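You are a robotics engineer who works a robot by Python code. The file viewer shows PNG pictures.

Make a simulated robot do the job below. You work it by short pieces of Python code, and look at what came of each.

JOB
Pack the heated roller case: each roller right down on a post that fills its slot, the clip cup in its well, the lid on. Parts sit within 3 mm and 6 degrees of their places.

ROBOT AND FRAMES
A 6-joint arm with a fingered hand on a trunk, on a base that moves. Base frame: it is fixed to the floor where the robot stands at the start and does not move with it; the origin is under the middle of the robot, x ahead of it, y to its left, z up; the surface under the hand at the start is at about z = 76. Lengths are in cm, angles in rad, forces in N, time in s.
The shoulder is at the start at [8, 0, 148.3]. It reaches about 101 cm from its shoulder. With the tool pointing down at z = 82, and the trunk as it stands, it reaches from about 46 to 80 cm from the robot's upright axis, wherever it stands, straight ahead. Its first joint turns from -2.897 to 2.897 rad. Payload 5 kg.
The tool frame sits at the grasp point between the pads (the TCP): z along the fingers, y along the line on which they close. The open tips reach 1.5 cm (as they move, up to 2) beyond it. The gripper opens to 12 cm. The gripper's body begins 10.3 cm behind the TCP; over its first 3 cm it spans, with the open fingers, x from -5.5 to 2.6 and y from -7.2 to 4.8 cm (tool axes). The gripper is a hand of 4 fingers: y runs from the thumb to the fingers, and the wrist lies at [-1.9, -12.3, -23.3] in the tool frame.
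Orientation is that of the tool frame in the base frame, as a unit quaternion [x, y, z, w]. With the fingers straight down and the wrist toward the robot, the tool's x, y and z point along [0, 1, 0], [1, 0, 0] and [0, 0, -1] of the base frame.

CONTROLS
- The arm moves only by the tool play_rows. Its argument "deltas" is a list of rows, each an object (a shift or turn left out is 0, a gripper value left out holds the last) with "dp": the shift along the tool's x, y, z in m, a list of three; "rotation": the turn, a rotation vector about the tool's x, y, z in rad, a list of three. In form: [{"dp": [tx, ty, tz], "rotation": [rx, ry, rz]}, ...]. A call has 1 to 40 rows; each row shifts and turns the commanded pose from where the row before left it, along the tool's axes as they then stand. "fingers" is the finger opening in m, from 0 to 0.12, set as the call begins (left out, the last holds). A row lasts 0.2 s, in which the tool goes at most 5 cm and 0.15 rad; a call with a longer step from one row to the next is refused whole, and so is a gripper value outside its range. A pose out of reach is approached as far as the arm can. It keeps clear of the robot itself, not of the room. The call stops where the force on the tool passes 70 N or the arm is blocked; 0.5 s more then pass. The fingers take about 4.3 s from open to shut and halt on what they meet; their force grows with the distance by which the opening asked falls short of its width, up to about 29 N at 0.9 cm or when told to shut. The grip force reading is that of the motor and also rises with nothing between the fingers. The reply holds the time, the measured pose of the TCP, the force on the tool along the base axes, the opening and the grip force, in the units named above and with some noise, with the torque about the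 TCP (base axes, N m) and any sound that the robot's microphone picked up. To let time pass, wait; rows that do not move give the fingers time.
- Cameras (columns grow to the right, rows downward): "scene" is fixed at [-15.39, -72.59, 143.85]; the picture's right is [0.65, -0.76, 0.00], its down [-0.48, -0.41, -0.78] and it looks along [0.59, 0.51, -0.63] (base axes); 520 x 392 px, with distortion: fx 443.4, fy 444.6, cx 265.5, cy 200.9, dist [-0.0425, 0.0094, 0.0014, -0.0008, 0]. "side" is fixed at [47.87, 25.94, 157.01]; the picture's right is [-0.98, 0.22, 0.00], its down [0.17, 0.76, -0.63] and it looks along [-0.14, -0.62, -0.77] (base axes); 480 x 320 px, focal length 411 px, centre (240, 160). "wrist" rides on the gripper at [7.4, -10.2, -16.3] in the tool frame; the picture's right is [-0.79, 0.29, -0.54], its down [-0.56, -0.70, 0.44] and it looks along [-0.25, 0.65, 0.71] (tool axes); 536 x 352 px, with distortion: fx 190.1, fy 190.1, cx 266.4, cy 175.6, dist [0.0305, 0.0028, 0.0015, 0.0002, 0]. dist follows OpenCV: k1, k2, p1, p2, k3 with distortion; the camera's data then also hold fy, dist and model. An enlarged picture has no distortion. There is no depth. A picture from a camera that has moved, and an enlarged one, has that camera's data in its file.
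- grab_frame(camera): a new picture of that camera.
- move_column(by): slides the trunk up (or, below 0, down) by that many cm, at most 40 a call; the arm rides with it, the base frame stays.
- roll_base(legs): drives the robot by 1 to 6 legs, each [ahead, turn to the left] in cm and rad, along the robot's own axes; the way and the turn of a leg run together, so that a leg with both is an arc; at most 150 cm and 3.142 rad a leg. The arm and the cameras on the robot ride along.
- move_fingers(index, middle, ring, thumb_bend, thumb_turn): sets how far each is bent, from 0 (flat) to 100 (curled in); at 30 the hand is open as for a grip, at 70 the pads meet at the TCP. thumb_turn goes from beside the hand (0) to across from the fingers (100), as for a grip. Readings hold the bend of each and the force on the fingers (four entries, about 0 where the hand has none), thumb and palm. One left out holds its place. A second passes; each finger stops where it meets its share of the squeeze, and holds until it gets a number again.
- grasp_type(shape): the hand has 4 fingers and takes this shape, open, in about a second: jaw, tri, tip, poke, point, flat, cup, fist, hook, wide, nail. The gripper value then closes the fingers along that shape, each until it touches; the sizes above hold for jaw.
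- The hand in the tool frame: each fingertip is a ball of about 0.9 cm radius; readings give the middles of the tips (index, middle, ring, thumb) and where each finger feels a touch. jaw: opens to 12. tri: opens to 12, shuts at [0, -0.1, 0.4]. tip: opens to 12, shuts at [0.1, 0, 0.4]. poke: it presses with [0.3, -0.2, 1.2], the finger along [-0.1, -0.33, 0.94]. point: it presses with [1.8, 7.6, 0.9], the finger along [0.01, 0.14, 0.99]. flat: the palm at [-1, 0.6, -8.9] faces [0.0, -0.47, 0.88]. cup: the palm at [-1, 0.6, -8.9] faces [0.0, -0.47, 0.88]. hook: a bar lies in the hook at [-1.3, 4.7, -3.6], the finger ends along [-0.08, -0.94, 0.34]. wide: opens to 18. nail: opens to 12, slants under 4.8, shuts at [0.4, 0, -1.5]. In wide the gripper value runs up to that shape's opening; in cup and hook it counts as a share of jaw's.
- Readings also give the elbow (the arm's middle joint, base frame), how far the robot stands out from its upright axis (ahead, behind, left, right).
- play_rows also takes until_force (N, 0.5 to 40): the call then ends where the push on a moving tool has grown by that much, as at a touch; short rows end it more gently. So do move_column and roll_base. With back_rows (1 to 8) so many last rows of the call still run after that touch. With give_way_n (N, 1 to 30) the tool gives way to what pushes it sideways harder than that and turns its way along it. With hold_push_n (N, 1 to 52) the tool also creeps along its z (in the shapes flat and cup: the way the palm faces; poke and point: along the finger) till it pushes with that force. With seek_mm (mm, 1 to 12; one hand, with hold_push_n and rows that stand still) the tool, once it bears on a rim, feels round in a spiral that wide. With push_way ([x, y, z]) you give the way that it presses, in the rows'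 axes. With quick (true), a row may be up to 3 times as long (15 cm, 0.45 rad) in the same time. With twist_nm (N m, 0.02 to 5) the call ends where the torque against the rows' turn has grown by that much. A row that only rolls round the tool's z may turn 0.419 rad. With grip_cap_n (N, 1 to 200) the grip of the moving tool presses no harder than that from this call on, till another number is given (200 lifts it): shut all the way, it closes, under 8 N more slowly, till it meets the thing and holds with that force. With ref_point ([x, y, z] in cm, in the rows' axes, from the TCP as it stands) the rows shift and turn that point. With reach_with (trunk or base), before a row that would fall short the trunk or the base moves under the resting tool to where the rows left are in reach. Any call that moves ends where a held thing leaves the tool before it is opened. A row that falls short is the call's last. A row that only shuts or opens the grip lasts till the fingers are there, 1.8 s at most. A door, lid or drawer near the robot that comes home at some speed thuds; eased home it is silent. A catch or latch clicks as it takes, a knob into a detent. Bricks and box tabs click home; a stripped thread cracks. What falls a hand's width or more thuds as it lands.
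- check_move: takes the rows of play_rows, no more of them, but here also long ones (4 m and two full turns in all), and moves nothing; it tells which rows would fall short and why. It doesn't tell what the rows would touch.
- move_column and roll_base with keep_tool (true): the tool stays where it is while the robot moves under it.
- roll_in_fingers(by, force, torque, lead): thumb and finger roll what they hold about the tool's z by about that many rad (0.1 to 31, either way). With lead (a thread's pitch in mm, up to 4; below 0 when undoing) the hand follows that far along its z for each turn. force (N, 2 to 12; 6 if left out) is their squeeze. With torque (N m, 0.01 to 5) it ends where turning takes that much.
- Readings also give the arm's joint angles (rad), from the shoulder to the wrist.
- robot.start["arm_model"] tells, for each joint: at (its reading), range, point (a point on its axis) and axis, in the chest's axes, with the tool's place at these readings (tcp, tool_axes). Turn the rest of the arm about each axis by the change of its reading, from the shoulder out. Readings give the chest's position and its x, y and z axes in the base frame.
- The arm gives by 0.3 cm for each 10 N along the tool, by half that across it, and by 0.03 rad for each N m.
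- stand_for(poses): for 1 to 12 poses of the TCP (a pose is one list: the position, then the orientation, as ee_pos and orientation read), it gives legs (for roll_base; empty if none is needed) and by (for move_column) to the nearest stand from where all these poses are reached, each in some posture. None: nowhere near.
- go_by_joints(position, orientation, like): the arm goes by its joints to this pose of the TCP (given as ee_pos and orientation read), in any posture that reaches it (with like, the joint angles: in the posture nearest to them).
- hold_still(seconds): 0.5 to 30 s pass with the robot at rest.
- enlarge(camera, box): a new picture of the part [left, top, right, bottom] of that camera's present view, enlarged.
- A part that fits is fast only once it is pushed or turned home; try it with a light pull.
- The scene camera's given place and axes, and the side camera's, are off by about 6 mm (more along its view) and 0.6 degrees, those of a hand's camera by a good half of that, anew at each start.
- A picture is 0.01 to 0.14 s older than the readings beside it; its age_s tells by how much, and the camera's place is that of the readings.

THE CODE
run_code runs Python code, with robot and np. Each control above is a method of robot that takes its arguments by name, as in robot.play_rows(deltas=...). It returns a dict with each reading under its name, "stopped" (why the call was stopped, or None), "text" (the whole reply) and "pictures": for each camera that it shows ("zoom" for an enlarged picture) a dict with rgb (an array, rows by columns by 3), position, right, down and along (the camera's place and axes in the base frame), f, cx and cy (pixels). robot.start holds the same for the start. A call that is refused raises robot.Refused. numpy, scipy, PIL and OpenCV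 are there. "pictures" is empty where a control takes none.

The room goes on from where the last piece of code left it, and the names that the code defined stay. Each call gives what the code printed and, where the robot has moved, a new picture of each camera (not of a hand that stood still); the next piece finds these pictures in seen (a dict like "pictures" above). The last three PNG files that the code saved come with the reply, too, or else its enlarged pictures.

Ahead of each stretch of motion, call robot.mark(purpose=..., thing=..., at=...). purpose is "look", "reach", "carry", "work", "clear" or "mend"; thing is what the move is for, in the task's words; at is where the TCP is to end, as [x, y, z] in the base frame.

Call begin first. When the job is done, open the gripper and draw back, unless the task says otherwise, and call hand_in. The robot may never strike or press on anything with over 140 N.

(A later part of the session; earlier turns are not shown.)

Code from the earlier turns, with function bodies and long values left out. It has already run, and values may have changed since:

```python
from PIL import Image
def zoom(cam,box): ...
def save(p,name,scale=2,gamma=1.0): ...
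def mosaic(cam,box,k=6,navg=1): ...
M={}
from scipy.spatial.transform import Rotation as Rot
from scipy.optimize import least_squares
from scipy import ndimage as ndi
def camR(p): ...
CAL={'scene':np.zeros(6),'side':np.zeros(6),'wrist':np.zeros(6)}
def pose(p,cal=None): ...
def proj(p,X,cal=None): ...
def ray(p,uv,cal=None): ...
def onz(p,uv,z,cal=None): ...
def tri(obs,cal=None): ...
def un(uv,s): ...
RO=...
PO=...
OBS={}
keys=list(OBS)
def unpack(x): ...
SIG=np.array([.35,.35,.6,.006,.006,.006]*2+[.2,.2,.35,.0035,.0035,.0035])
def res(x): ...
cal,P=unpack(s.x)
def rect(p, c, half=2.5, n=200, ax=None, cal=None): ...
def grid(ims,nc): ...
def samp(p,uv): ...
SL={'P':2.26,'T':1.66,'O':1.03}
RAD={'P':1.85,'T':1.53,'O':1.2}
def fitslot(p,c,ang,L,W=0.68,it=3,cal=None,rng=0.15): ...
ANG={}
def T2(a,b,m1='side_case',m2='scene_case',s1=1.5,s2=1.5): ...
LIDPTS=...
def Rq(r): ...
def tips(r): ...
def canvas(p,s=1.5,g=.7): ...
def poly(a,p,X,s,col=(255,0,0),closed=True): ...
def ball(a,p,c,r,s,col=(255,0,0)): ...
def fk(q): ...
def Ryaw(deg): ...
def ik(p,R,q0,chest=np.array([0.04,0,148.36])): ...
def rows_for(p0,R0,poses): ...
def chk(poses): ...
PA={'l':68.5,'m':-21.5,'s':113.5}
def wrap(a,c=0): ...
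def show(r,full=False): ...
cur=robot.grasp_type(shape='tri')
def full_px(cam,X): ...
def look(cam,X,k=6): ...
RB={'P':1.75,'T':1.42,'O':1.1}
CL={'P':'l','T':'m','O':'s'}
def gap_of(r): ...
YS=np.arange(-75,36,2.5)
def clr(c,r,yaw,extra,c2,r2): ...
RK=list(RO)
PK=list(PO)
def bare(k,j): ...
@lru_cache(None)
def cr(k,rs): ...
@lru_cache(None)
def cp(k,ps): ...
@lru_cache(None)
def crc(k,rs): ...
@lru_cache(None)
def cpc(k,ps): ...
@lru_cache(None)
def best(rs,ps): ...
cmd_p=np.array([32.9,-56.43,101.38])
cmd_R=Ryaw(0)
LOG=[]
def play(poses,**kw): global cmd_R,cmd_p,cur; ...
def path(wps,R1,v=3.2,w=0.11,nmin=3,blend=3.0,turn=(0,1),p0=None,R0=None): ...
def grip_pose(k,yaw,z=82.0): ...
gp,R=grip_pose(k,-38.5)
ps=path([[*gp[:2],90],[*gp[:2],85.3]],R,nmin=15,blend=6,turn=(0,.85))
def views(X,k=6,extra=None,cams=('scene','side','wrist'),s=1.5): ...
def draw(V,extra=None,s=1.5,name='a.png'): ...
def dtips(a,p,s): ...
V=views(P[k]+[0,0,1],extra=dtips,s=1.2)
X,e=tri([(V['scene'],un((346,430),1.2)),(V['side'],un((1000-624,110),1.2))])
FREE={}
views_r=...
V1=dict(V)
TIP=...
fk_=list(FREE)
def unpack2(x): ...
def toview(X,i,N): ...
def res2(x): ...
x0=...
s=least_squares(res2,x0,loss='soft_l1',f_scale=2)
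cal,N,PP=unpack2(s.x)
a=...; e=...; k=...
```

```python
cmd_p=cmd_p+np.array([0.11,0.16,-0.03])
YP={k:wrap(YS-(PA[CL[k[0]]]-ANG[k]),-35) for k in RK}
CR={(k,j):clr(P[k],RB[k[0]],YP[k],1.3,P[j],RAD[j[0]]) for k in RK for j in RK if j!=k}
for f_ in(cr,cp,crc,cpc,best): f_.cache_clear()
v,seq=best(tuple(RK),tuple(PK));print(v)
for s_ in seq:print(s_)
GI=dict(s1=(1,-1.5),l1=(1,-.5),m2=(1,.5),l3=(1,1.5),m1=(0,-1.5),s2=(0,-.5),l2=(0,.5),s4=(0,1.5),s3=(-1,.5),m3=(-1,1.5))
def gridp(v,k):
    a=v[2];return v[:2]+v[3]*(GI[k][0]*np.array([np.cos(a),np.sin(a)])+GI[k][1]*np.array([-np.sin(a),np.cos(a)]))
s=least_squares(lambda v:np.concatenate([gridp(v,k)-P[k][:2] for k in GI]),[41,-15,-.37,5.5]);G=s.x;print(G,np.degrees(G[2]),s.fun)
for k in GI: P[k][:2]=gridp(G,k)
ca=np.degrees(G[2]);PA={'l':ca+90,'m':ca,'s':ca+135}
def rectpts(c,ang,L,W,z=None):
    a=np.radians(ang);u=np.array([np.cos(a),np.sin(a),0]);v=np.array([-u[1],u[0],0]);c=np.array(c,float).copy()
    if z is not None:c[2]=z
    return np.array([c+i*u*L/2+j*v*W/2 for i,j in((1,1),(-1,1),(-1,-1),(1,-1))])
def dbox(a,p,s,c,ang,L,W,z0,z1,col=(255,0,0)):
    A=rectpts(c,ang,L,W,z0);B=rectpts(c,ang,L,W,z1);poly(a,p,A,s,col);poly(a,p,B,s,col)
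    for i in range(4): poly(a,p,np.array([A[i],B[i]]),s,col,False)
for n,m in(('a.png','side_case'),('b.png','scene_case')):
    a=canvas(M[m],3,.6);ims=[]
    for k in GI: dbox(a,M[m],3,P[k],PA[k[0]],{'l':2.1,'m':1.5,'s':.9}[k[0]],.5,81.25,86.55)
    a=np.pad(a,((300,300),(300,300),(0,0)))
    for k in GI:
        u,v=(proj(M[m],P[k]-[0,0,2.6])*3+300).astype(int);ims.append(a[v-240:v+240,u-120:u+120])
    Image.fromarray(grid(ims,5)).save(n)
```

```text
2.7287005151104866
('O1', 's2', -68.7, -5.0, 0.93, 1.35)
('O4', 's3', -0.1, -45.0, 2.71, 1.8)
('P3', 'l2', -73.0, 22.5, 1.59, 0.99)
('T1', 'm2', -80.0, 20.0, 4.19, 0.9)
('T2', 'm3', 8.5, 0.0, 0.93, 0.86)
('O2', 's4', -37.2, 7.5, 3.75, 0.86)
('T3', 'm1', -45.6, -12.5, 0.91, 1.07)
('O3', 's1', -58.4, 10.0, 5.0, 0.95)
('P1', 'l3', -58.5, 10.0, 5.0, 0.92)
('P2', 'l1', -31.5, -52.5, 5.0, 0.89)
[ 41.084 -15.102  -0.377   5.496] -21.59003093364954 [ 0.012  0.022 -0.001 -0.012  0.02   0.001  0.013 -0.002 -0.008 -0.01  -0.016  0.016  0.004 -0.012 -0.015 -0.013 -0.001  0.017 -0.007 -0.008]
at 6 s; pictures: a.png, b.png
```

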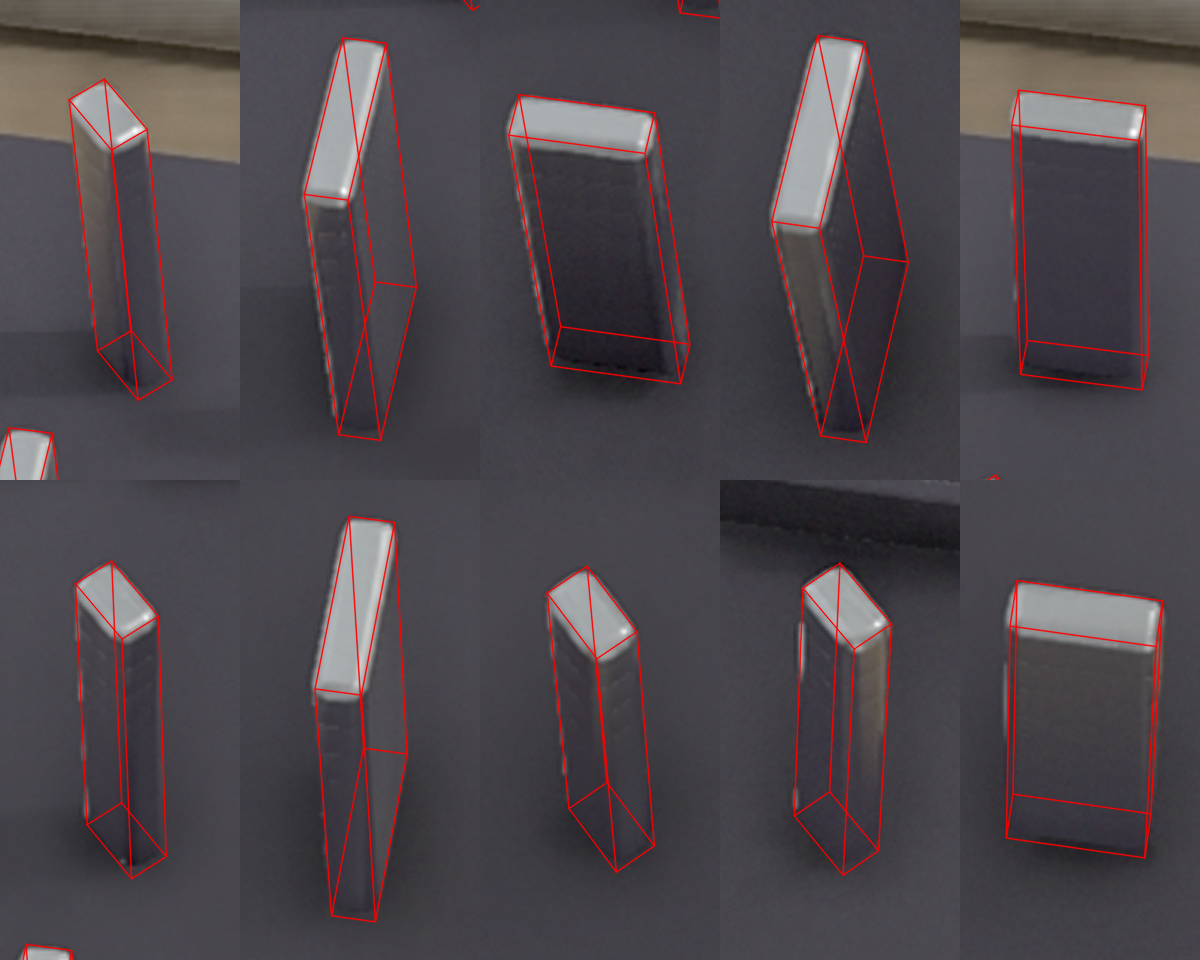

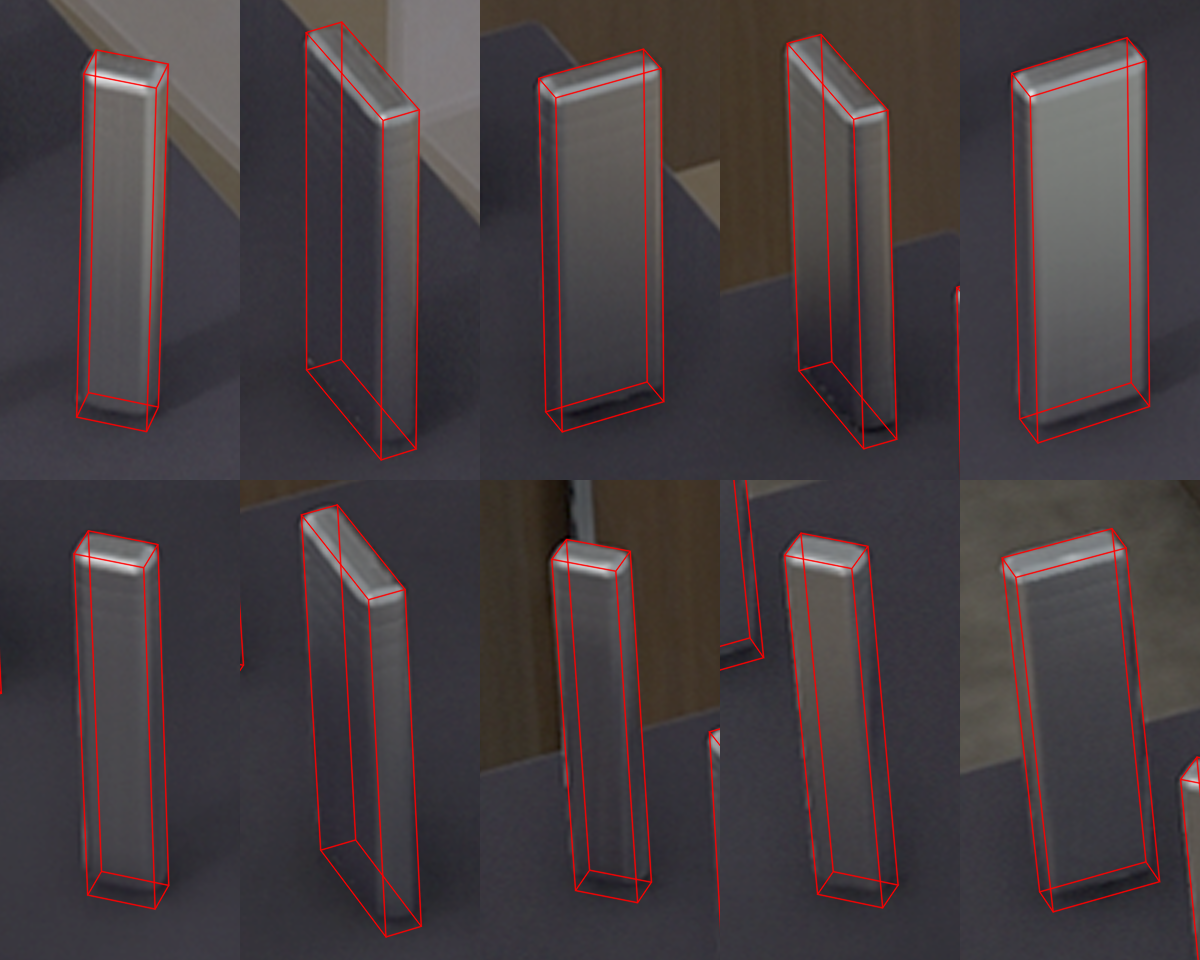

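```python
RH=6.4
TH=np.linspace(0,2*np.pi,48,endpoint=False)
def circ(c,R,r,h): return c+R[:,2]*h+r*(np.cos(TH)[:,None]*R[:,0]+np.sin(TH)[:,None]*R[:,1])
def Rz(d): return Rot.from_euler('z',d,degrees=True).as_matrix()
def droller(a,p,s,c,R,t,col=(255,0,0)):
    poly(a,p,circ(c,R,RAD[t],0),s,col);poly(a,p,circ(c,R,RAD[t],-RH),s,col)
    for h in(0,-RH): poly(a,p,np.array([c+R@[i*SL[t]/2,j*.335,h] for i,j in((1,1),(-1,1),(-1,-1),(1,-1))]),s,col)
    n=np.cross(R[:,2],c-pose(p)[0]);n/=np.linalg.norm(n)
    for sg in(1,-1): poly(a,p,np.array([c+sg*n*RB[t]-R[:,2]*.4,c+sg*n*RB[t]-R[:,2]*5]),s,(255,255,0),False)
SL={'P':2.27,'T':1.67,'O':1.07}
ims=[]
for m in('side_tray','scene_tray'):
    a=canvas(M[m],3,.7)
    for k in('P1','T1','O1','P3'): droller(a,M[m],3,P[k],Rz(ANG[k]),k[0])
    a=np.pad(a,((400,400),(400,400),(0,0)))
    for k in('P1','T1','O1','P3'):
        u,v=(proj(M[m],P[k]-[0,0,3.2])*3+400).astype(int);h=280 if m[1]=='i' else 350;ims.append(a[v-h:v+h,u-210:u+210])
Image.fromarray(np.vstack([np.hstack(ims[:4]),np.hstack(ims[4:])])).save('a.png')
for m in('side_tray','scene_tray','wrist2'):
    for k in('P1','T1','O1'):
        C=pose(M[m])[0];d=C-P[k];d[2]=0;d/=np.linalg.norm(d)
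        print(m,k,samp(M[m],proj(M[m],np.array([P[k]+d*RB[k[0]]-[0,0,3]]))))
```

```text
side_tray P1 [[40.636 21.    50.   ]]
side_tray T1 [[ 9.    51.992 47.55 ]]
side_tray O1 [[83.314 47.641 12.665]]
scene_tray P1 [[53.62  29.069 70.62 ]]
scene_tray T1 [[10.012 54.733 53.777]]
scene_tray O1 [[88.196 51.599 14.599]]
wrist2 P1 [[62.755 36.755 76.8  ]]
wrist2 T1 [[14.102 60.102 56.102]]
wrist2 O1 [[96.688 55.439 17.174]]
at 6 s; pictures: a.png
```

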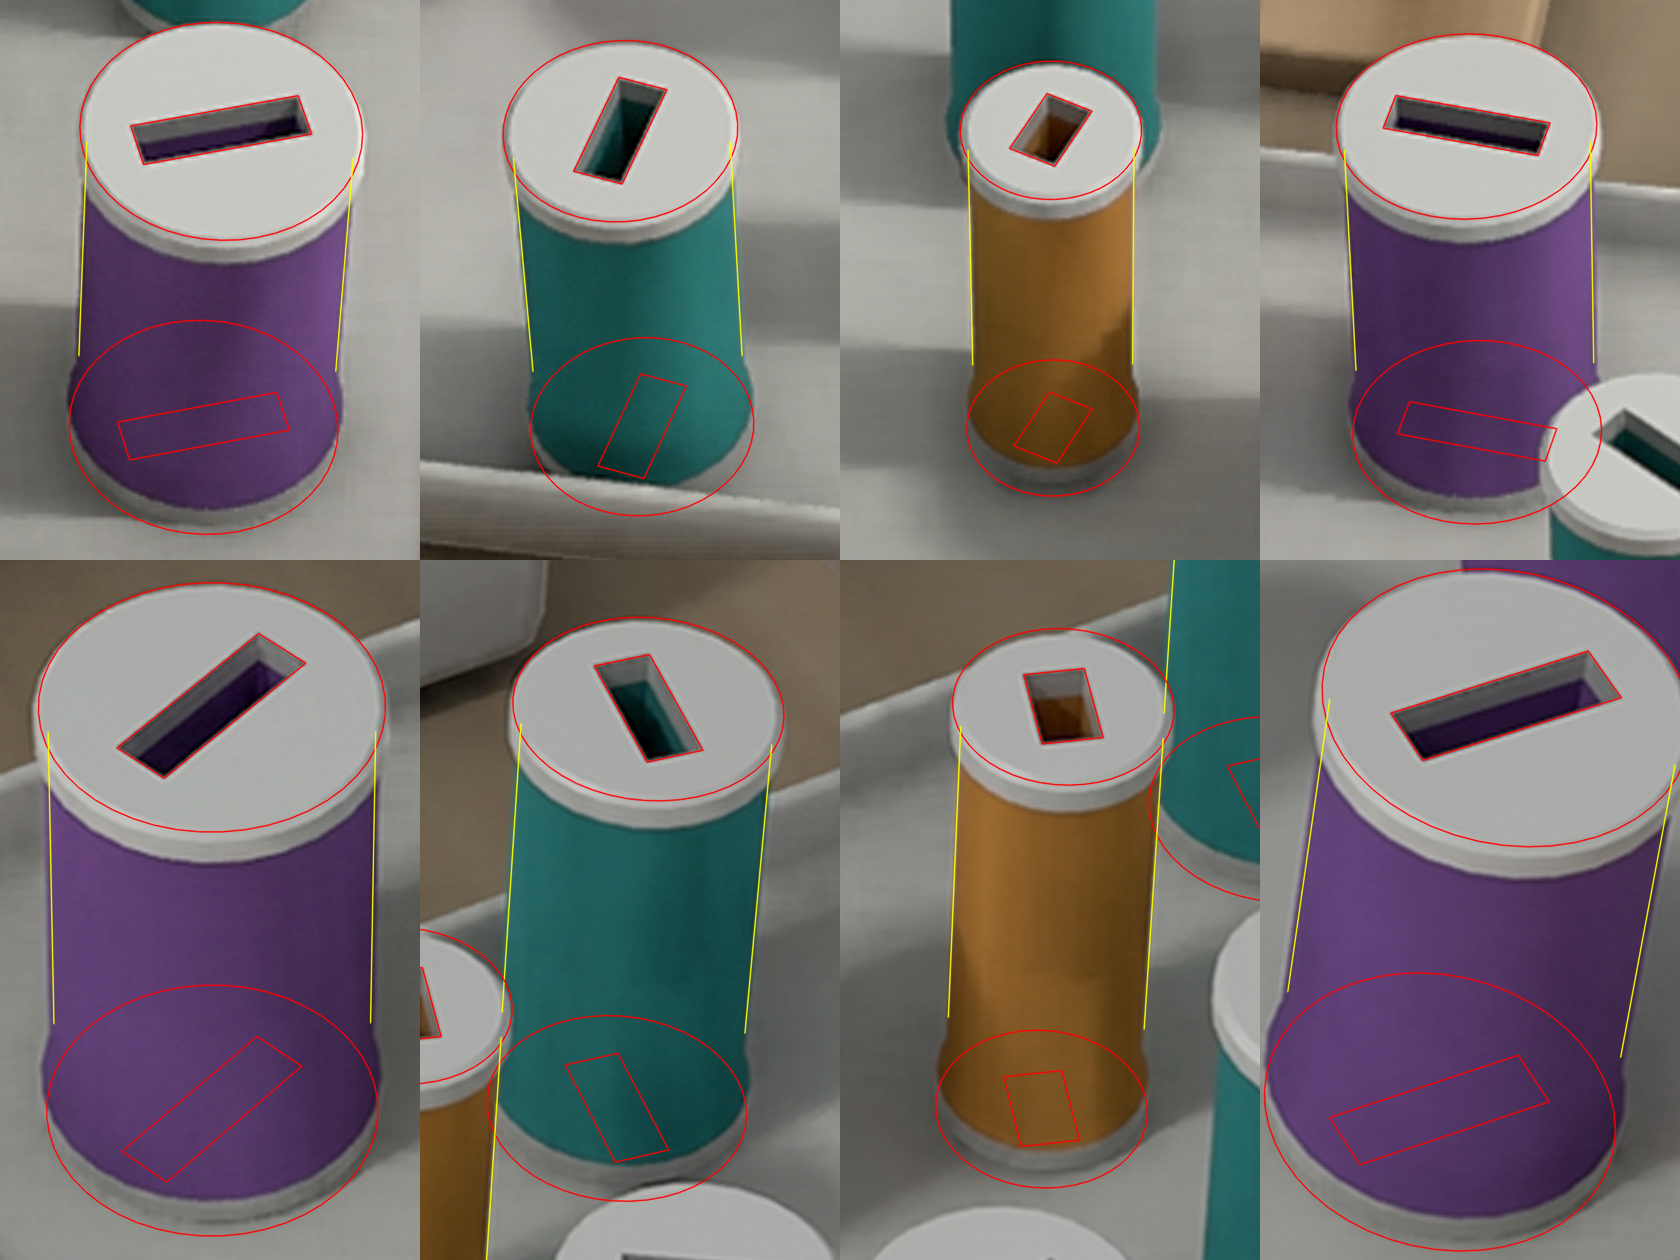

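```python
RH=6.2;RB={'P':1.8,'T':1.45,'O':1.1};RAD={t:r+.1 for t,r in RB.items()};HB=5.8;HT=.4
def cscore(g,t):
    r,gg,b=g[...,0],g[...,1],g[...,2];s=r+gg+b+15
    if t=='P': return ((b-gg)/s)/.22
    if t=='T': return (((gg+b)/2-r)/s-.04)/.22
    return ((r-b)/s-.12)/.3
def roller_edges(p,c,R,t,rng):
    C=pose(p)[0];z=R[:,2];d=C-c;dh=d-z*(d@z);D=np.linalg.norm(dh);e1=dh/D;e2=np.cross(z,e1);r=RB[t];out=[]
    feats=[('s',sg,h) for sg in(1,-1) for h in np.linspace(1.0,4.7,24)]+[('b',a,HB) for a in np.linspace(-1.25,1.25,24)]+[('t',a,HT) for a in np.linspace(-1.1,1.1,16)]
    sc=p['f']/np.linalg.norm(d)
    for f in feats:
        X,Tn=fpoint(C,c,R,t,f);uv=proj(p,X);tn=proj(p,X+.01*Tn)-uv;tn/=np.linalg.norm(tn);n=np.array([-tn[1],tn[0]])
        ref=proj(p,X+(.1*e2*f[1] if f[0]=='s' else (-.1*z if f[0]=='b' else .1*z)))-uv
        if n@ref<0:n=-n
        ss=np.arange(-rng*sc-4,rng*sc+4.01,.5);pts=uv+ss[:,None]*n
        if pts.min()<1 or pts[:,0].max()>p['rgb'].shape[1]-2 or pts[:,1].max()>p['rgb'].shape[0]-2: continue
        g=samp(p,pts);q=cscore(g,t);ii=np.where((q[:-1]>.45)&(q[1:]<=.45))[0];ii=ii[(ii>=6)&(ii<len(ss)-7)]
        if not len(ii):continue
        i=ii[np.argmin(np.abs(ss[ii]))]
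        if q[i-5]<.6: continue
        a_,b_=g[i-5],g[i+6];w=(g[i-5:i+7]-b_)@(a_-b_)/((a_-b_)@(a_-b_)+1e-6)
        s0=ss[i-5]+.5*(np.clip(w,0,1).sum()-.5)
        out.append((p,f,uv+s0*n,n,sc))
    L=SL[t];W=.67
    for si,(dd,ee) in enumerate(((L/2,W/2),(L/2,W/2),(W/2,L/2),(W/2,L/2))):
        for s_ in np.linspace(-ee+.1,ee-.1,int(ee*16)+1):
            f=('l',si,s_);X,Tn=fpoint(C,c,R,t,f);N=[R[:,0],-R[:,0],R[:,1],-R[:,1]][si];rr=np.linspace(min(rng,.2)+.08,-min(rng,.2)-.05,61)
            pts=proj(p,X+rr[:,None]*N);G_=samp(p,pts);g=G_.mean(-1);w=np.median(g[:6]);w3=G_[:6].mean(0)
            if w<60 or np.ptp(w3)>.09*w or np.ptp(g[:6])>.08*w or g.min()>.85*w: continue
            dg=-np.gradient(ndi.gaussian_filter1d(g,2));i=int(np.argmax(g<.9*w));lo=max(0,i-4);j=lo+int(np.argmax(dg[lo:min(60,i+8)]))
            lo=max(0,j-5);hi=min(61,j+6);ww=np.maximum(dg[lo:hi]-dg[j]*.5,0)+1e-9;e=(pts[lo:hi]*ww[:,None]).sum(0)/ww.sum()
            tn=proj(p,X+.01*Tn)-proj(p,X);tn/=np.linalg.norm(tn);out.append((p,f,e,np.array([-tn[1],tn[0]]),sc))
    return out
def fpoint(C,c,R,t,f):
    z=R[:,2]
    if f[0]=='l':
        N,Tn,dd=[(R[:,0],R[:,1],SL[t]/2),(-R[:,0],R[:,1],SL[t]/2),(R[:,1],R[:,0],.335),(-R[:,1],R[:,0],.335)][f[1]]
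        return c+N*dd+Tn*f[2],Tn
    d=C-c;dh=d-z*(d@z);D=np.sqrt(dh@dh);e1=dh/D;e2=np.array([z[1]*e1[2]-z[2]*e1[1],z[2]*e1[0]-z[0]*e1[2],z[0]*e1[1]-z[1]*e1[0]]);r=RB[t]
    if f[0]=='s': ca_=r/D;return c-z*f[2]+r*(ca_*e1+f[1]*np.sqrt(1-ca_**2)*e2),z
    a=f[1];return c-z*f[2]+RAD[t]*(np.cos(a)*e1+np.sin(a)*e2),-np.sin(a)*e1+np.cos(a)*e2
def hand_balls():
    R=Rq(cur);T=np.array(cur['fingertips']);B=[]
    for i,sg,r in((0,1,.98),(1,1,.98),(3,-.45,1.1)):
        for s_ in np.arange(0,4.1,.5): B.append((cmd_p+R@(T[i]+s_*np.array([0,.65*sg,-.8])),r))
    return B
def hidden(C,X,B):
    d=C-X;d/=np.linalg.norm(d)
    for b,r in B:
        w=b-X;l=w@d
        if l>0 and w@w-l*l<r*r: return True
    return False
def fit_roller(ps,c,R,t,rngs=(.5,.25,.12,.08),B=(),verbose=True):
    c=np.array(c,float);R0=R
    for rng in rngs:
        PS={id(p):pose(p) for p in ps}
        E=[e for p in ps for e in roller_edges(p,c,R,t,rng) if not hidden(PS[id(p)][0],fpoint(PS[id(p)][0],c,R,t,e[1])[0],B) and (rng<.4 or e[1][0]!='l')]
        def f(v):
            RR=Rot.from_rotvec(v[3:]).as_matrix()@R;cc=c+v[:3];o=[]
            for p,ft,uv,n,sc in E:
                C,Rc=PS[id(p)];Y=(fpoint(C,cc,RR,t,ft)[0]-C)@Rc
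                o.append(((p['f']*Y[0]/Y[2]+p['cx']-uv[0])*n[0]+(p['f']*Y[1]/Y[2]+p['cy']-uv[1])*n[1])/sc)
            return np.r_[o,v[:3]*.02,Rot.from_matrix(RR@R0.T).as_rotvec()*.05]
        s=least_squares(f,np.zeros(6),loss='soft_l1' if rng>.2 else 'cauchy',f_scale=.02,max_nfev=15);c=c+s.x[:3];R=Rot.from_rotvec(s.x[3:]).as_matrix()@R
    inl=np.abs(s.fun[:len(E)])<.03;cnt={}
    for e,i in zip(E,inl): kk=e[0]['cam'][:2]+'_'+e[1][0];cnt[kk]=cnt.get(kk,0)+int(i)
    if verbose: print('top',c,'bot',c-R[:,2]*RH,'tilt',np.degrees(R[:2,2]),'ang %.1f'%np.degrees(np.arctan2(R[1,0],R[0,0])),'res %.3f'%np.median(np.abs(s.fun[:len(E)])),cnt)
    return c,R
for k in('P1','T1','O1','O2','T2'):
    print(k,P[k],ANG[k]);fit_roller([M['side_tray'],M['scene_tray']],P[k]+[.15,-.1,.1],Rz(ANG[k]+4),k[0])
k='O1';gp,R=grip_pose(k,-68.7,81.8)
robot.mark(purpose='reach',thing='small roller',at=gp.tolist())
play(path([[*gp[:2],85.0]],R,nmin=5),fingers=0.032)
V=views(P[k]+[0,0,0],extra=dtips,s=1.2)
fit_roller([V['scene'],V['side']],P[k],Rz(ANG[k]),k[0],B=hand_balls())
print(fitslot(V['wrist'],P[k],np.radians(ANG[k]),SL[k[0]]),P[k])
```

```text
P1 [ 29.243 -33.046  82.691] 8.463197407915995e-05
top [ 29.243 -33.043  82.697] bot [ 29.249 -33.038  76.497] tilt [-0.057 -0.042] ang -0.0 res 0.007 {'si_s': 39, 'si_b': 23, 'si_t': 14, 'si_l': 50, 'sc_s': 42, 'sc_b': 24, 'sc_t': 14, 'sc_l': 50}
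T1 [ 39.664 -34.942  82.691] 58.54640212483273
top [ 39.667 -34.936  82.694] bot [ 39.671 -34.932  76.494] tilt [-0.037 -0.038] ang 58.7 res 0.006 {'si_s': 40, 'si_b': 13, 'si_t': 14, 'si_l': 40, 'sc_s': 42, 'sc_b': 23, 'sc_t': 14, 'sc_l': 40}
O1 [ 34.115 -35.838  82.691] 49.752509573143385
top [ 34.112 -35.834  82.697] bot [ 34.111 -35.836  76.497] tilt [0.009 0.023] ang 49.6 res 0.007 {'si_s': 42, 'si_b': 24, 'si_t': 12, 'si_l': 30, 'sc_s': 45, 'sc_b': 24, 'sc_t': 12, 'sc_l': 30}
O2 [ 46.71  -40.682  82.691] 68.81602043478186
top [ 46.712 -40.678  82.693] bot [ 46.71  -40.688  76.493] tilt [0.024 0.096] ang 68.9 res 0.007 {'si_s': 43, 'si_b': 24, 'si_t': 12, 'si_l': 30, 'sc_s': 44, 'sc_b': 7, 'sc_t': 14, 'sc_l': 30}
T2 [ 27.008 -40.84   82.691] -13.023751533706692
top [ 27.008 -40.838  82.694] bot [ 27.007 -40.843  76.494] tilt [0.01  0.047] ang -13.0 res 0.006 {'si_s': 42, 'si_b': 16, 'si_t': 14, 'si_l': 40, 'sc_s': 38, 'sc_b': 16, 'sc_t': 14, 'sc_l': 40}
t 8.0 pos [34.05, -35.88, 85.12] yaw -68.8 zax [ 0.006 -0.001 -1.   ] F [-0.2, 0.2, 0.1] T [-0.02, 0.01, -0.02] gap 3.38 grip 0.0 ff [0.0, 0.0, 0.0, 0.0, 0.0, 0.0] stop None
   tips [[1.07, 2.55, 0.4], [-1.19, 2.51, 0.4], [-3.28, -0.76, -6.49], [0.03, -2.54, 0.28]] bend [59.0, 59.0, 95.0, 59.0, 100.0]
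    {"joints allow a turn about the tool's z of": [2.443, -3.142]}
   cmd [ 34.052 -35.678  85.   ] meas-cmd [-0.002 -0.202  0.12 ]
top [ 34.111 -35.83   82.703] bot [ 34.11  -35.828  76.503] tilt [ 0.017 -0.012] ang 49.7 res 0.008 {'sc_s': 45, 'sc_b': 24, 'sc_t': 12, 'sc_l': 30, 'si_s': 36, 'si_b': 24, 'si_t': 9, 'si_l': 30}
(array([ 34.177, -35.972,  82.691]), np.float64(0.8641285713441537), np.float64(1.7272858869457477), np.float64(0.6803367643199414), np.float64(0.0051036202480296555)) [ 34.115 -35.838  82.691]
at 8 s; pictures: scene, wrist, side, a.png
```

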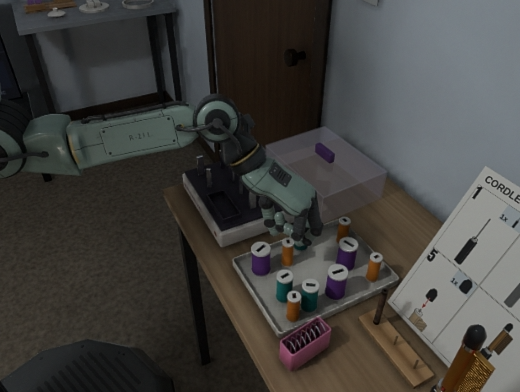

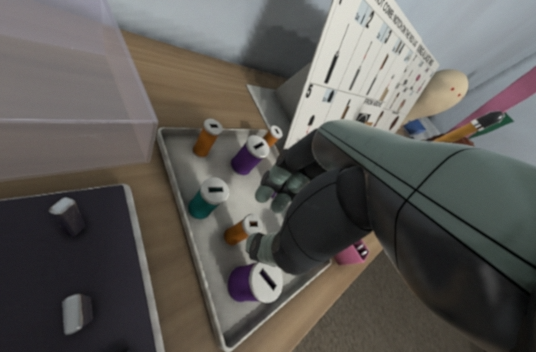

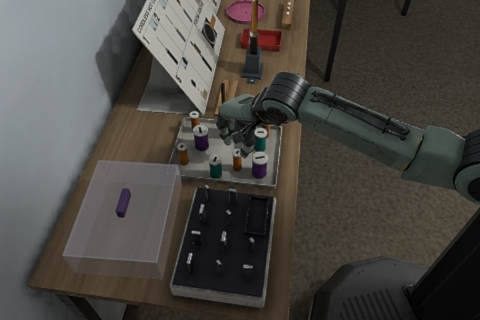

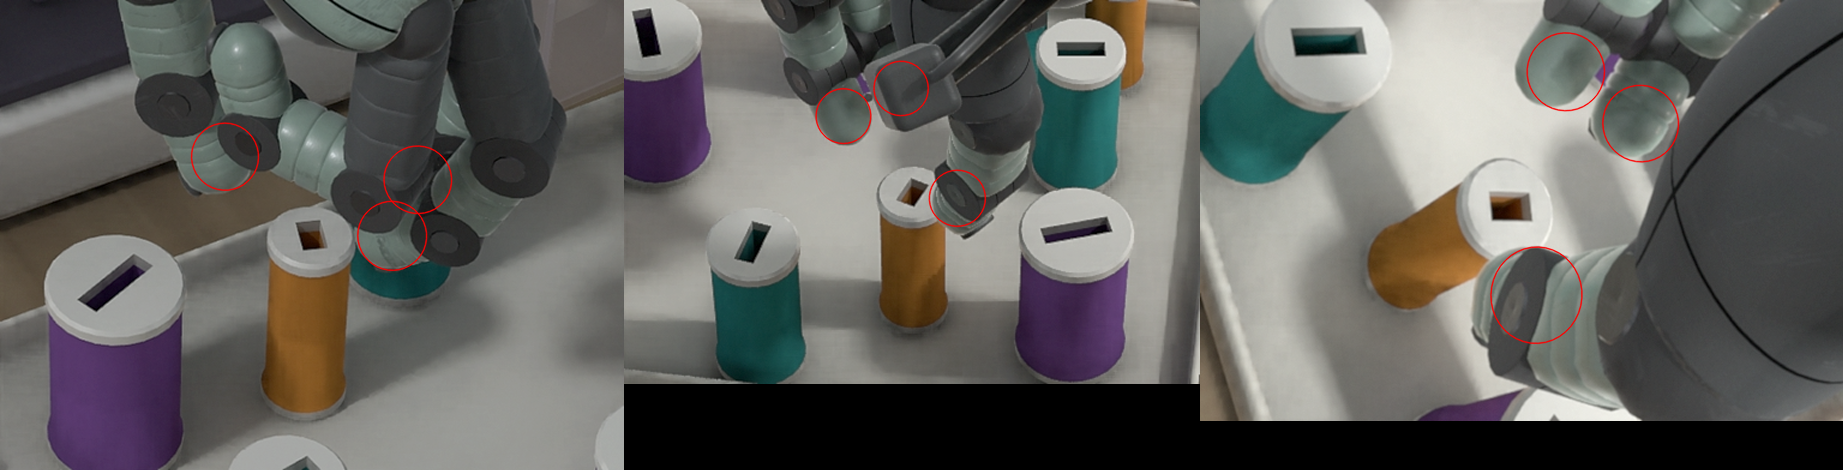

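```python
ST={k:(P[k].copy(),Rz(ANG[k])) for k in RO}   # standing rollers
def hand_true(ks,kz=4):
    c0=np.array(cur['ee_pos']);R0=Rq(cur);ims={}
    for k in ks:
        uv=full_px('wrist',ST[k][0])
        if 15<uv[0]<520 and 15<uv[1]<340 and (ST[k][0]-c0-R0@[7.4,-10.2,-16.3])@(R0@[-.25,.65,.71])>5: ims[k]=look('wrist',ST[k][0]-[0,0,1.5],kz)
    v=np.zeros(6)
    def mv(v,k):
        Q=Rot.from_rotvec(-v[3:]).as_matrix();return Q@(ST[k][0]-c0-v[:3])+c0,Q@ST[k][1]
    for rng in(.4,.2,.1,.08):
        E={k:[e for e in roller_edges(p,*mv(v,k),k[0],rng) if rng<.3 or e[1][0]!='l'] for k,p in ims.items()};PS={k:pose(p) for k,p in ims.items()}
        def f(v):
            o=[]
            for k in E:
                cc,RR=mv(v,k);C,Rc=PS[k]
                for p,ft,uv,n,sc in E[k]:
                    Y=(fpoint(C,cc,RR,k[0],ft)[0]-C)@Rc
                    o.append(((p['f']*Y[0]/Y[2]+p['cx']-uv[0])*n[0]+(p['f']*Y[1]/Y[2]+p['cy']-uv[1])*n[1])/sc)
            return np.r_[o,np.tile(np.r_[v[:3]/.1*.01,v[3:]/.0015*.01],9)]
        s=least_squares(f,v,loss='soft_l1',f_scale=.02,max_nfev=12);v=s.x
    print('hand true',c0+v[:3],'true-meas',v,'true-cmd',c0+v[:3]-cmd_p,{k:len(E[k]) for k in E},'res %.3f'%np.median(np.abs(s.fun)))
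    return c0+v[:3]
h=hand_true(['O1','T1','P1','P2','O2'])
cmd_p=h
k='O1';gp,R=grip_pose(k,-68.7,81.85)
play(path([gp],R,v=1.2))
V=views(P[k]+[0,0,-1],extra=dtips,s=1.2)
fit_roller([V['scene'],V['side']],P[k],Rz(ANG[k]),k[0],B=hand_balls())
h=hand_true(['O1','T1','P1','P2','O2'])
```

```text
hand true [ 33.77  -35.999  85.134] true-meas [-0.28  -0.119  0.014  0.003 -0.002 -0.001] true-cmd [-0.283 -0.321  0.134] {'O1': 99, 'T1': 111, 'P1': 122, 'P2': 131, 'O2': 110} res 0.008
t 9.3 pos [34.26, -35.54, 81.83] yaw -68.7 zax [ 0.004  0.001 -1.   ] F [-0.2, -0.5, 0.4] T [0.0, 0.01, -0.01] gap 3.38 grip 0.0 ff [0.0, 0.1, 0.0, 0.0, 0.0, 0.0] stop None
   tips [[1.07, 2.55, 0.4], [-1.19, 2.51, 0.4], [-3.28, -0.76, -6.49], [0.03, -2.54, 0.28]] bend [59.0, 59.0, 95.0, 59.0, 100.0]
    {"joints allow a turn about the tool's z of": [2.094, -2.618]}
   cmd [ 34.052 -35.678  81.85 ] meas-cmd [ 0.208  0.138 -0.02 ]
top [ 34.098 -35.821  82.717] bot [ 34.108 -35.832  76.517] tilt [-0.094  0.103] ang 49.8 res 0.006 {'sc_s': 30, 'sc_b': 24, 'sc_t': 7, 'si_s': 20, 'si_b': 23, 'si_t': 6}
hand true [ 34.111 -35.564  81.905] true-meas [-0.149 -0.024  0.075  0.001 -0.003 -0.001] true-cmd [0.059 0.115 0.055] {'O1': 96, 'T1': 116, 'P1': 85, 'P2': 132, 'O2': 112} res 0.007
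at 9 s; pictures: scene, wrist, side, a.png
```

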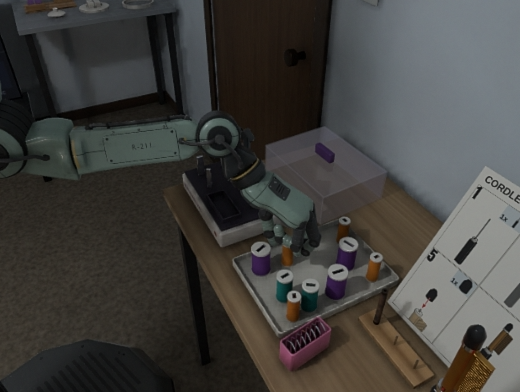

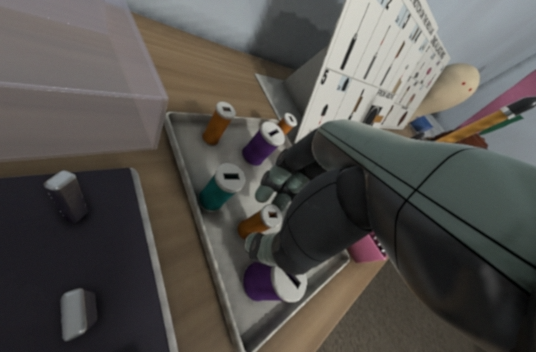

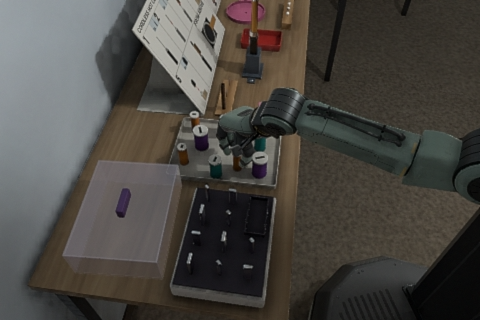

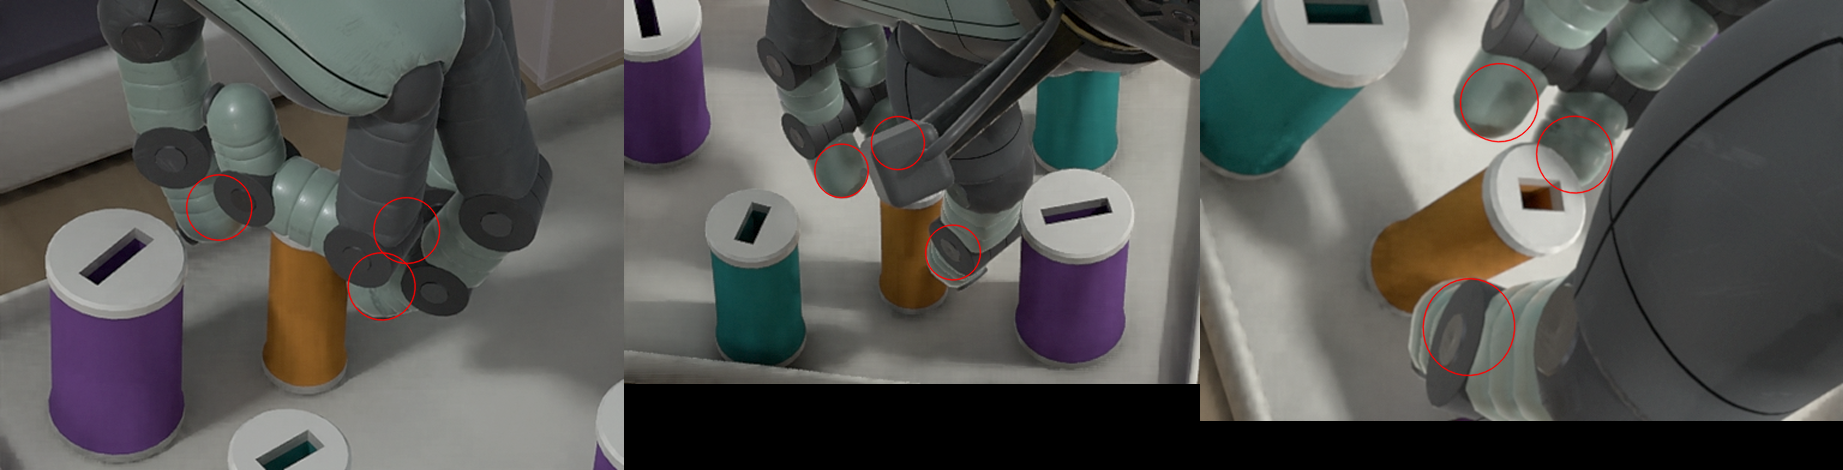

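```python
def still(n): return [(cmd_p.copy(),cmd_R)]*n
play(still(1),fingers=0.0,grip_cap_n=8)
print(cur['text'])
V=views(P[k]+[0,0,-1],extra=dtips,s=1.2)
c,Rr=fit_roller([V['scene'],V['side']],P[k],Rz(ANG[k]),k[0],B=hand_balls())
cw,Rw=fit_roller([V['wrist']],c,Rr,k[0],B=hand_balls())
```

```text
t 11.4 pos [34.27, -35.54, 81.84] yaw -68.7 zax [ 0.004 -0.001 -1.   ] F [-0.6, 0.6, 0.1] T [-0.03, 0.01, 0.0] gap 1.65 grip 5.4 ff [3.0, 2.1, 0.1, 0.1, 5.2, 0.1] stop None
   tips [[1.1, 1.43, 0.5], [-1.16, 1.83, 0.36], [-3.26, -0.76, -7.11], [0.0, -1.91, 0.26]] bend [66.0, 64.0, 98.0, 64.0, 100.0]
    {'mean force': [-0.02, -0.14, 0.25], 'touch': [[0.67, 0.94, 0.49], [-0.83, 1.22, 0.39], None, [-0.02, -1.07, 0.3]], "joints allow a turn about the tool's z of": [2.094, -2.618]}
   cmd [ 34.052 -35.678  81.85 ] meas-cmd [ 0.218  0.138 -0.01 ]
t: 11.4
ee_pos: [34.27, -35.54, 81.84]
orientation: [0.983, 0.185, 0.002, 0.001]
wrist_force: [-0.6, 0.6, 0.1]
mean force: [-0.02, -0.14, 0.25]
ft_torque: [-0.03, 0.01, 0.0]
finger_gap: 1.65
gripper_force: 5.4
shape: tri
bend: [66.0, 64.0, 98.0, 64.0, 100.0]
finger forces: [3.0, 2.1, 0.1, 0.1, 5.2, 0.1]
fingertips: [[1.1, 1.43, 0.5], [-1.16, 1.83, 0.36], [-3.26, -0.76, -7.11], [0.0, -1.91, 0.26]]
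touch: [[0.67, 0.94, 0.49], [-0.83, 1.22, 0.39], -, [-0.02, -1.07, 0.3]]
joint angles: [0.677, 0.038, 0.0, 1.566, -0.351, -1.049, 0.613]
elbow: [1.35, -3.46, 107.94]
joints allow a turn about the tool's z of: [2.094, -2.618]
trunk travel left (down, up): [-76.3, 7.7]
robot x, y, heading: [-10.93, 0.08, 0.004]
stands out: [49.5, 29.6, 33.8, 42.5]
chest position: [-10.87, -0.06, 148.35]
chest axes: [[1.0, -0.0001, 0.0], [0.0001, 1.0, 0.0001], [0.0, -0.0001, 1.0]]
top [ 34.002 -35.698  82.755] bot [ 34.098 -35.581  76.556] tilt [-0.895 -1.082] ang 49.8 res 0.004 {'sc_s': 25, 'sc_b': 24, 'sc_t': 8, 'si_s': 20, 'si_b': 24, 'si_t': 0}
top [ 34.164 -35.706  82.666] bot [ 34.209 -35.603  76.467] tilt [-0.418 -0.959] ang 47.6 res 0.007 {'wr_s': 21, 'wr_b': 24, 'wr_t': 7, 'wr_l': 30}
at 11 s; pictures: scene, wrist, side, a.png
```

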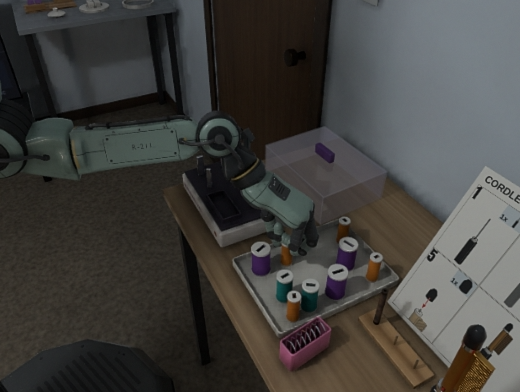

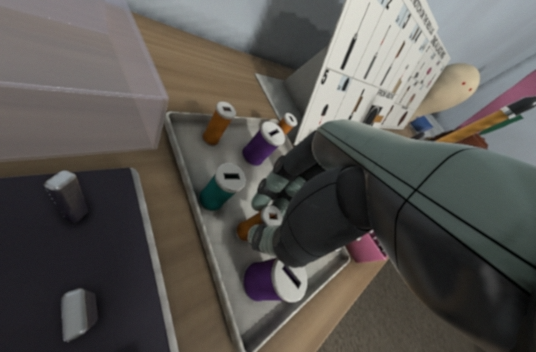

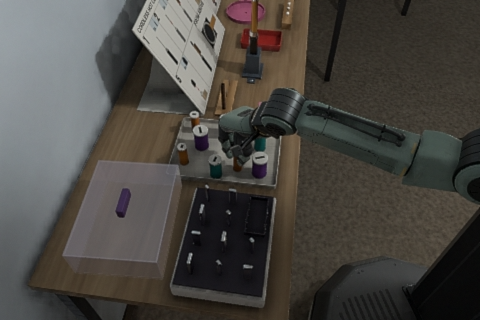

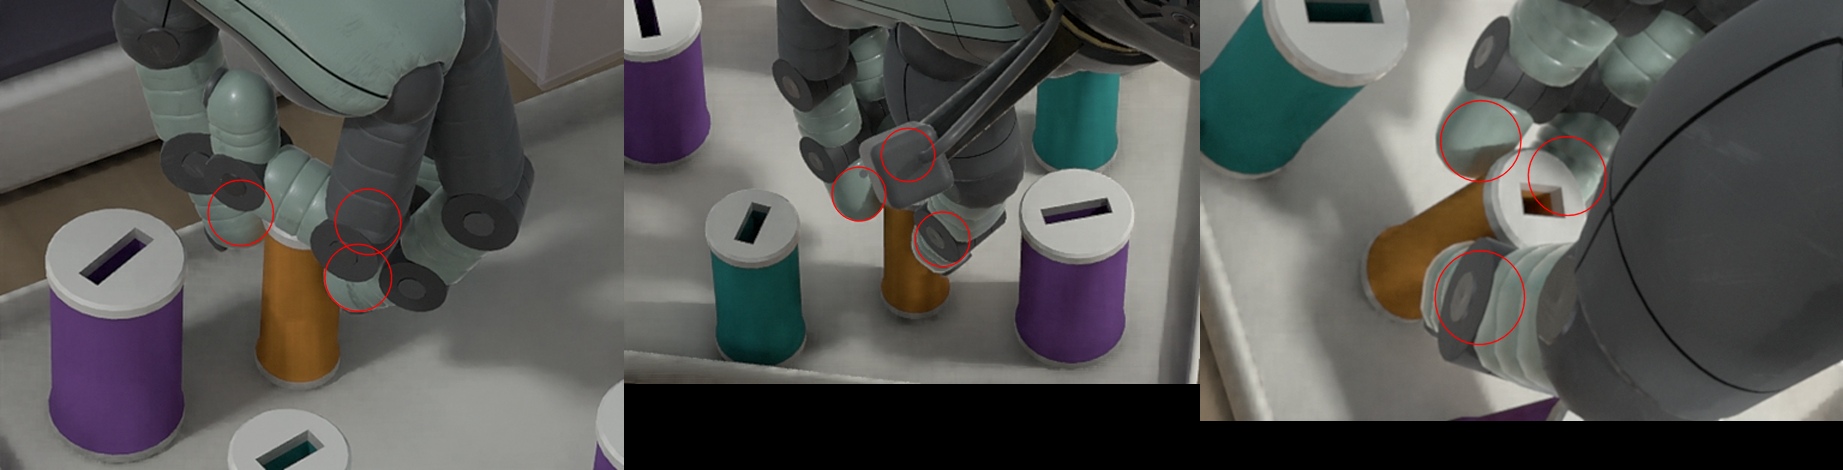

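```python
ZPOST=86.55;ZDECK=81.3
def angof(R): return np.degrees(np.arctan2(R[1,0],R[0,0]))
def set_held(c,Rr):
    global Hc,HR
    Hc=cmd_R.T@(c-cmd_p);HR=cmd_R.T@Rr
def held_pred(): return cmd_p+cmd_R@Hc,cmd_R@HR
def hand_for(post,zbot,yaw_near=None):
    a0=angof(held_pred()[1]) if yaw_near is None else angof(Ryaw(yaw_near)@HR)
    Rr=Rz(wrap(PA[post[0]],a0));R=Rr@HR.T
    return np.array([*P[post][:2],zbot+RH])-R@Hc,R
def measure_held(t,post=None,pic=True):
    global V
    c,Rr=held_pred();V={cm:look(cm,c-[0,0,3.5 if cm!='wrist' else 2],6 if cm!='wrist' else 3.5) for cm in('scene','side','wrist')};B=hand_balls()
    c,Rr=fit_roller([V['scene'],V['side']],c,Rr,t,B=B)
    cw,Rw=fit_roller([V['wrist']],c,Rr,t,B=B,rngs=(.4,.2,.12,.08))
    n=sum(e[1][0]=='l' for e in roller_edges(V['wrist'],cw,Rw,t,.08))
    if n>=15: Rr=Rr@Rz(angof(Rw)-angof(Rr))
    set_held(c,Rr)
    if post: print('  bottom-post',c-Rr[:,2]*RH-[*P[post][:2],ZPOST],'dang %.1f'%wrap(angof(Rr)-PA[post[0]]),'Hc',Hc)
    def ex(a,p,s):
        droller(a,p,s,*((c,Rr) if p['cam']!='wrist' else (cw,Rw)),t)
        if post: dbox(a,p,s,P[post],PA[post[0]],SL[t]-.17,.5,ZDECK,ZPOST,(0,255,0))
    if pic: draw(V,ex,1.2)
    return c,Rr
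set_held(c,Rr@Rz(angof(Rw)-angof(Rr)))
post='s2';hp,hR=hand_for(post,ZPOST+.8,-5)
robot.mark(purpose='carry',thing='small roller',at=hand_for(post,ZDECK,-5)[0].tolist())
ps=path([[*cmd_p[:2],94.5],[*hp[:2],94.5],hp],hR,blend=4.5,turn=(.15,.92));print(len(ps))
play(ps)
c,Rr=measure_held('O',post)
```

```text
21
t 15.9 pos [40.29, -17.5, 92.64] yaw -2.9 zax [ 0.011 -0.023 -1.   ] F [0.3, -0.5, -0.1] T [0.0, 0.0, 0.03] gap 1.29 grip 5.9 ff [2.8, 2.8, 0.0, 0.0, 5.0, 0.0] stop None
   tips [[1.23, 1.46, 0.55], [-1.07, 1.91, 0.54], [-3.27, -0.52, -7.76], [-0.04, -1.75, 0.39]] bend [66.0, 64.0, 100.0, 66.0, 100.0]
    {'touch': [[0.61, 0.9, 0.49], [-0.8, 1.23, 0.4], None, [0.01, -1.04, 0.34]], "joints allow a turn about the tool's z of": [1.92, -1.396]}
   cmd [ 40.086 -17.622  92.645] meas-cmd [ 0.204  0.122 -0.005]
top [ 40.454 -17.703  93.544] bot [ 40.537 -17.805  87.346] tilt [-0.773  0.938] ang 111.8 res 0.007 {'sc_s': 32, 'sc_b': 23, 'sc_t': 12, 'sc_l': 15, 'si_s': 18, 'si_b': 21, 'si_t': 13, 'si_l': 30}
top [ 40.306 -17.569  93.544] bot [ 40.437 -17.7    87.347] tilt [-1.206  1.217] ang 111.6 res 0.003 {'wr_s': 17, 'wr_b': 24, 'wr_t': 6, 'wr_l': 30}
  bottom-post [ 0.464 -0.148  0.796] dang -1.8 Hc [-0.081  0.382 -0.894]
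at 16 s; pictures: scene, wrist, side, a.png
```

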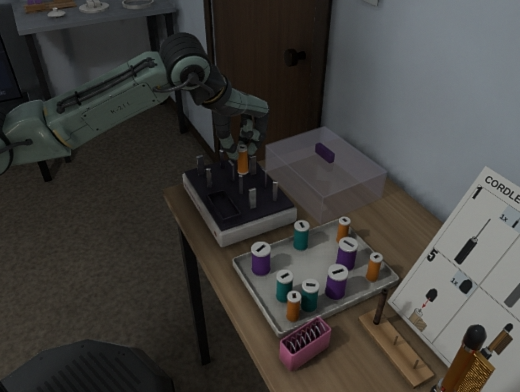

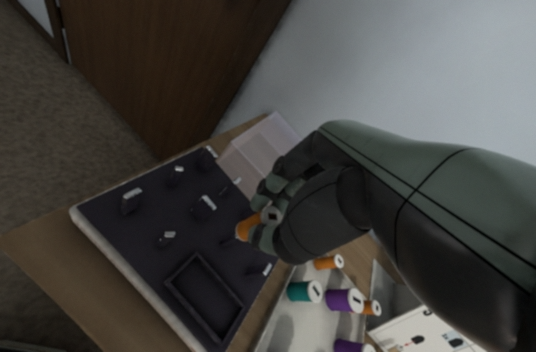

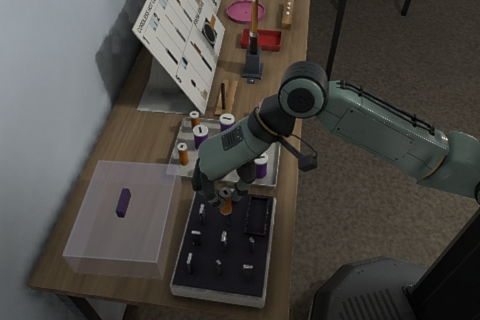

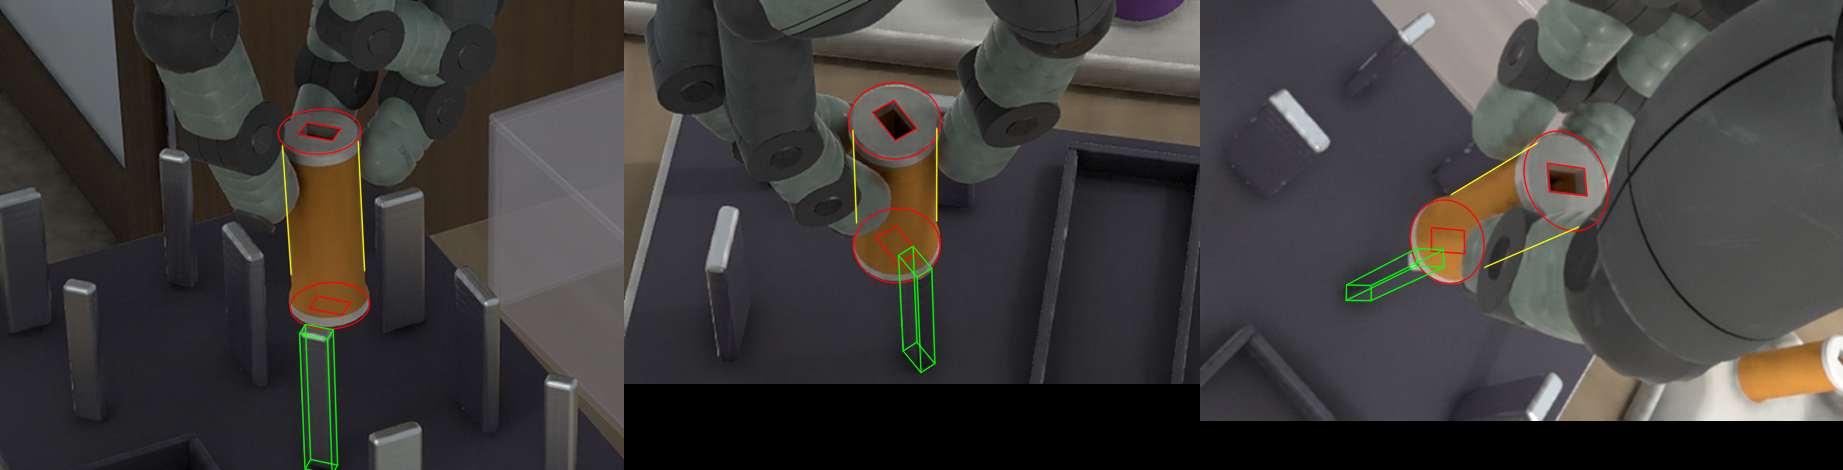

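```python
hp,hR=hand_for(post,ZPOST+.2)
play(path([hp],hR,nmin=3))
c,Rr=measure_held('O',post)
```

```text
t 16.7 pos [39.89, -17.27, 91.92] yaw -1.1 zax [-0.006 -0.008 -1.   ] F [-0.7, -0.5, -1.0] T [0.0, 0.01, 0.03] gap 1.36 grip 5.8 ff [2.7, 3.0, 0.0, 0.0, 5.3, 0.0] stop None
   tips [[1.23, 1.46, 0.55], [-1.07, 1.91, 0.54], [-3.27, -0.52, -7.76], [-0.04, -1.75, 0.39]] bend [66.0, 64.0, 100.0, 65.0, 100.0]
    {'touch': [[0.63, 0.87, 0.57], [-0.97, 1.17, 0.44], None, [-0.01, -0.98, 0.36]], "joints allow a turn about the tool's z of": [1.92, -1.396]}
   cmd [ 39.69  -17.573  92.057] meas-cmd [ 0.2    0.303 -0.137]
top [ 40.003 -17.603  92.867] bot [ 39.968 -17.61   86.667] tilt [0.332 0.07 ] ang 115.1 res 0.009 {'sc_s': 32, 'sc_b': 24, 'sc_t': 11, 'sc_l': 12, 'si_s': 18, 'si_b': 23, 'si_t': 12, 'si_l': 30}
top [ 39.979 -17.384  92.893] bot [ 39.984 -17.426  86.693] tilt [-0.043  0.385] ang 114.3 res 0.003 {'wr_s': 17, 'wr_b': 24, 'wr_t': 6, 'wr_l': 30}
  bottom-post [-0.105  0.047  0.117] dang 0.9 Hc [-0.028  0.312 -0.811]
at 17 s; pictures: scene, wrist, side, a.png
```

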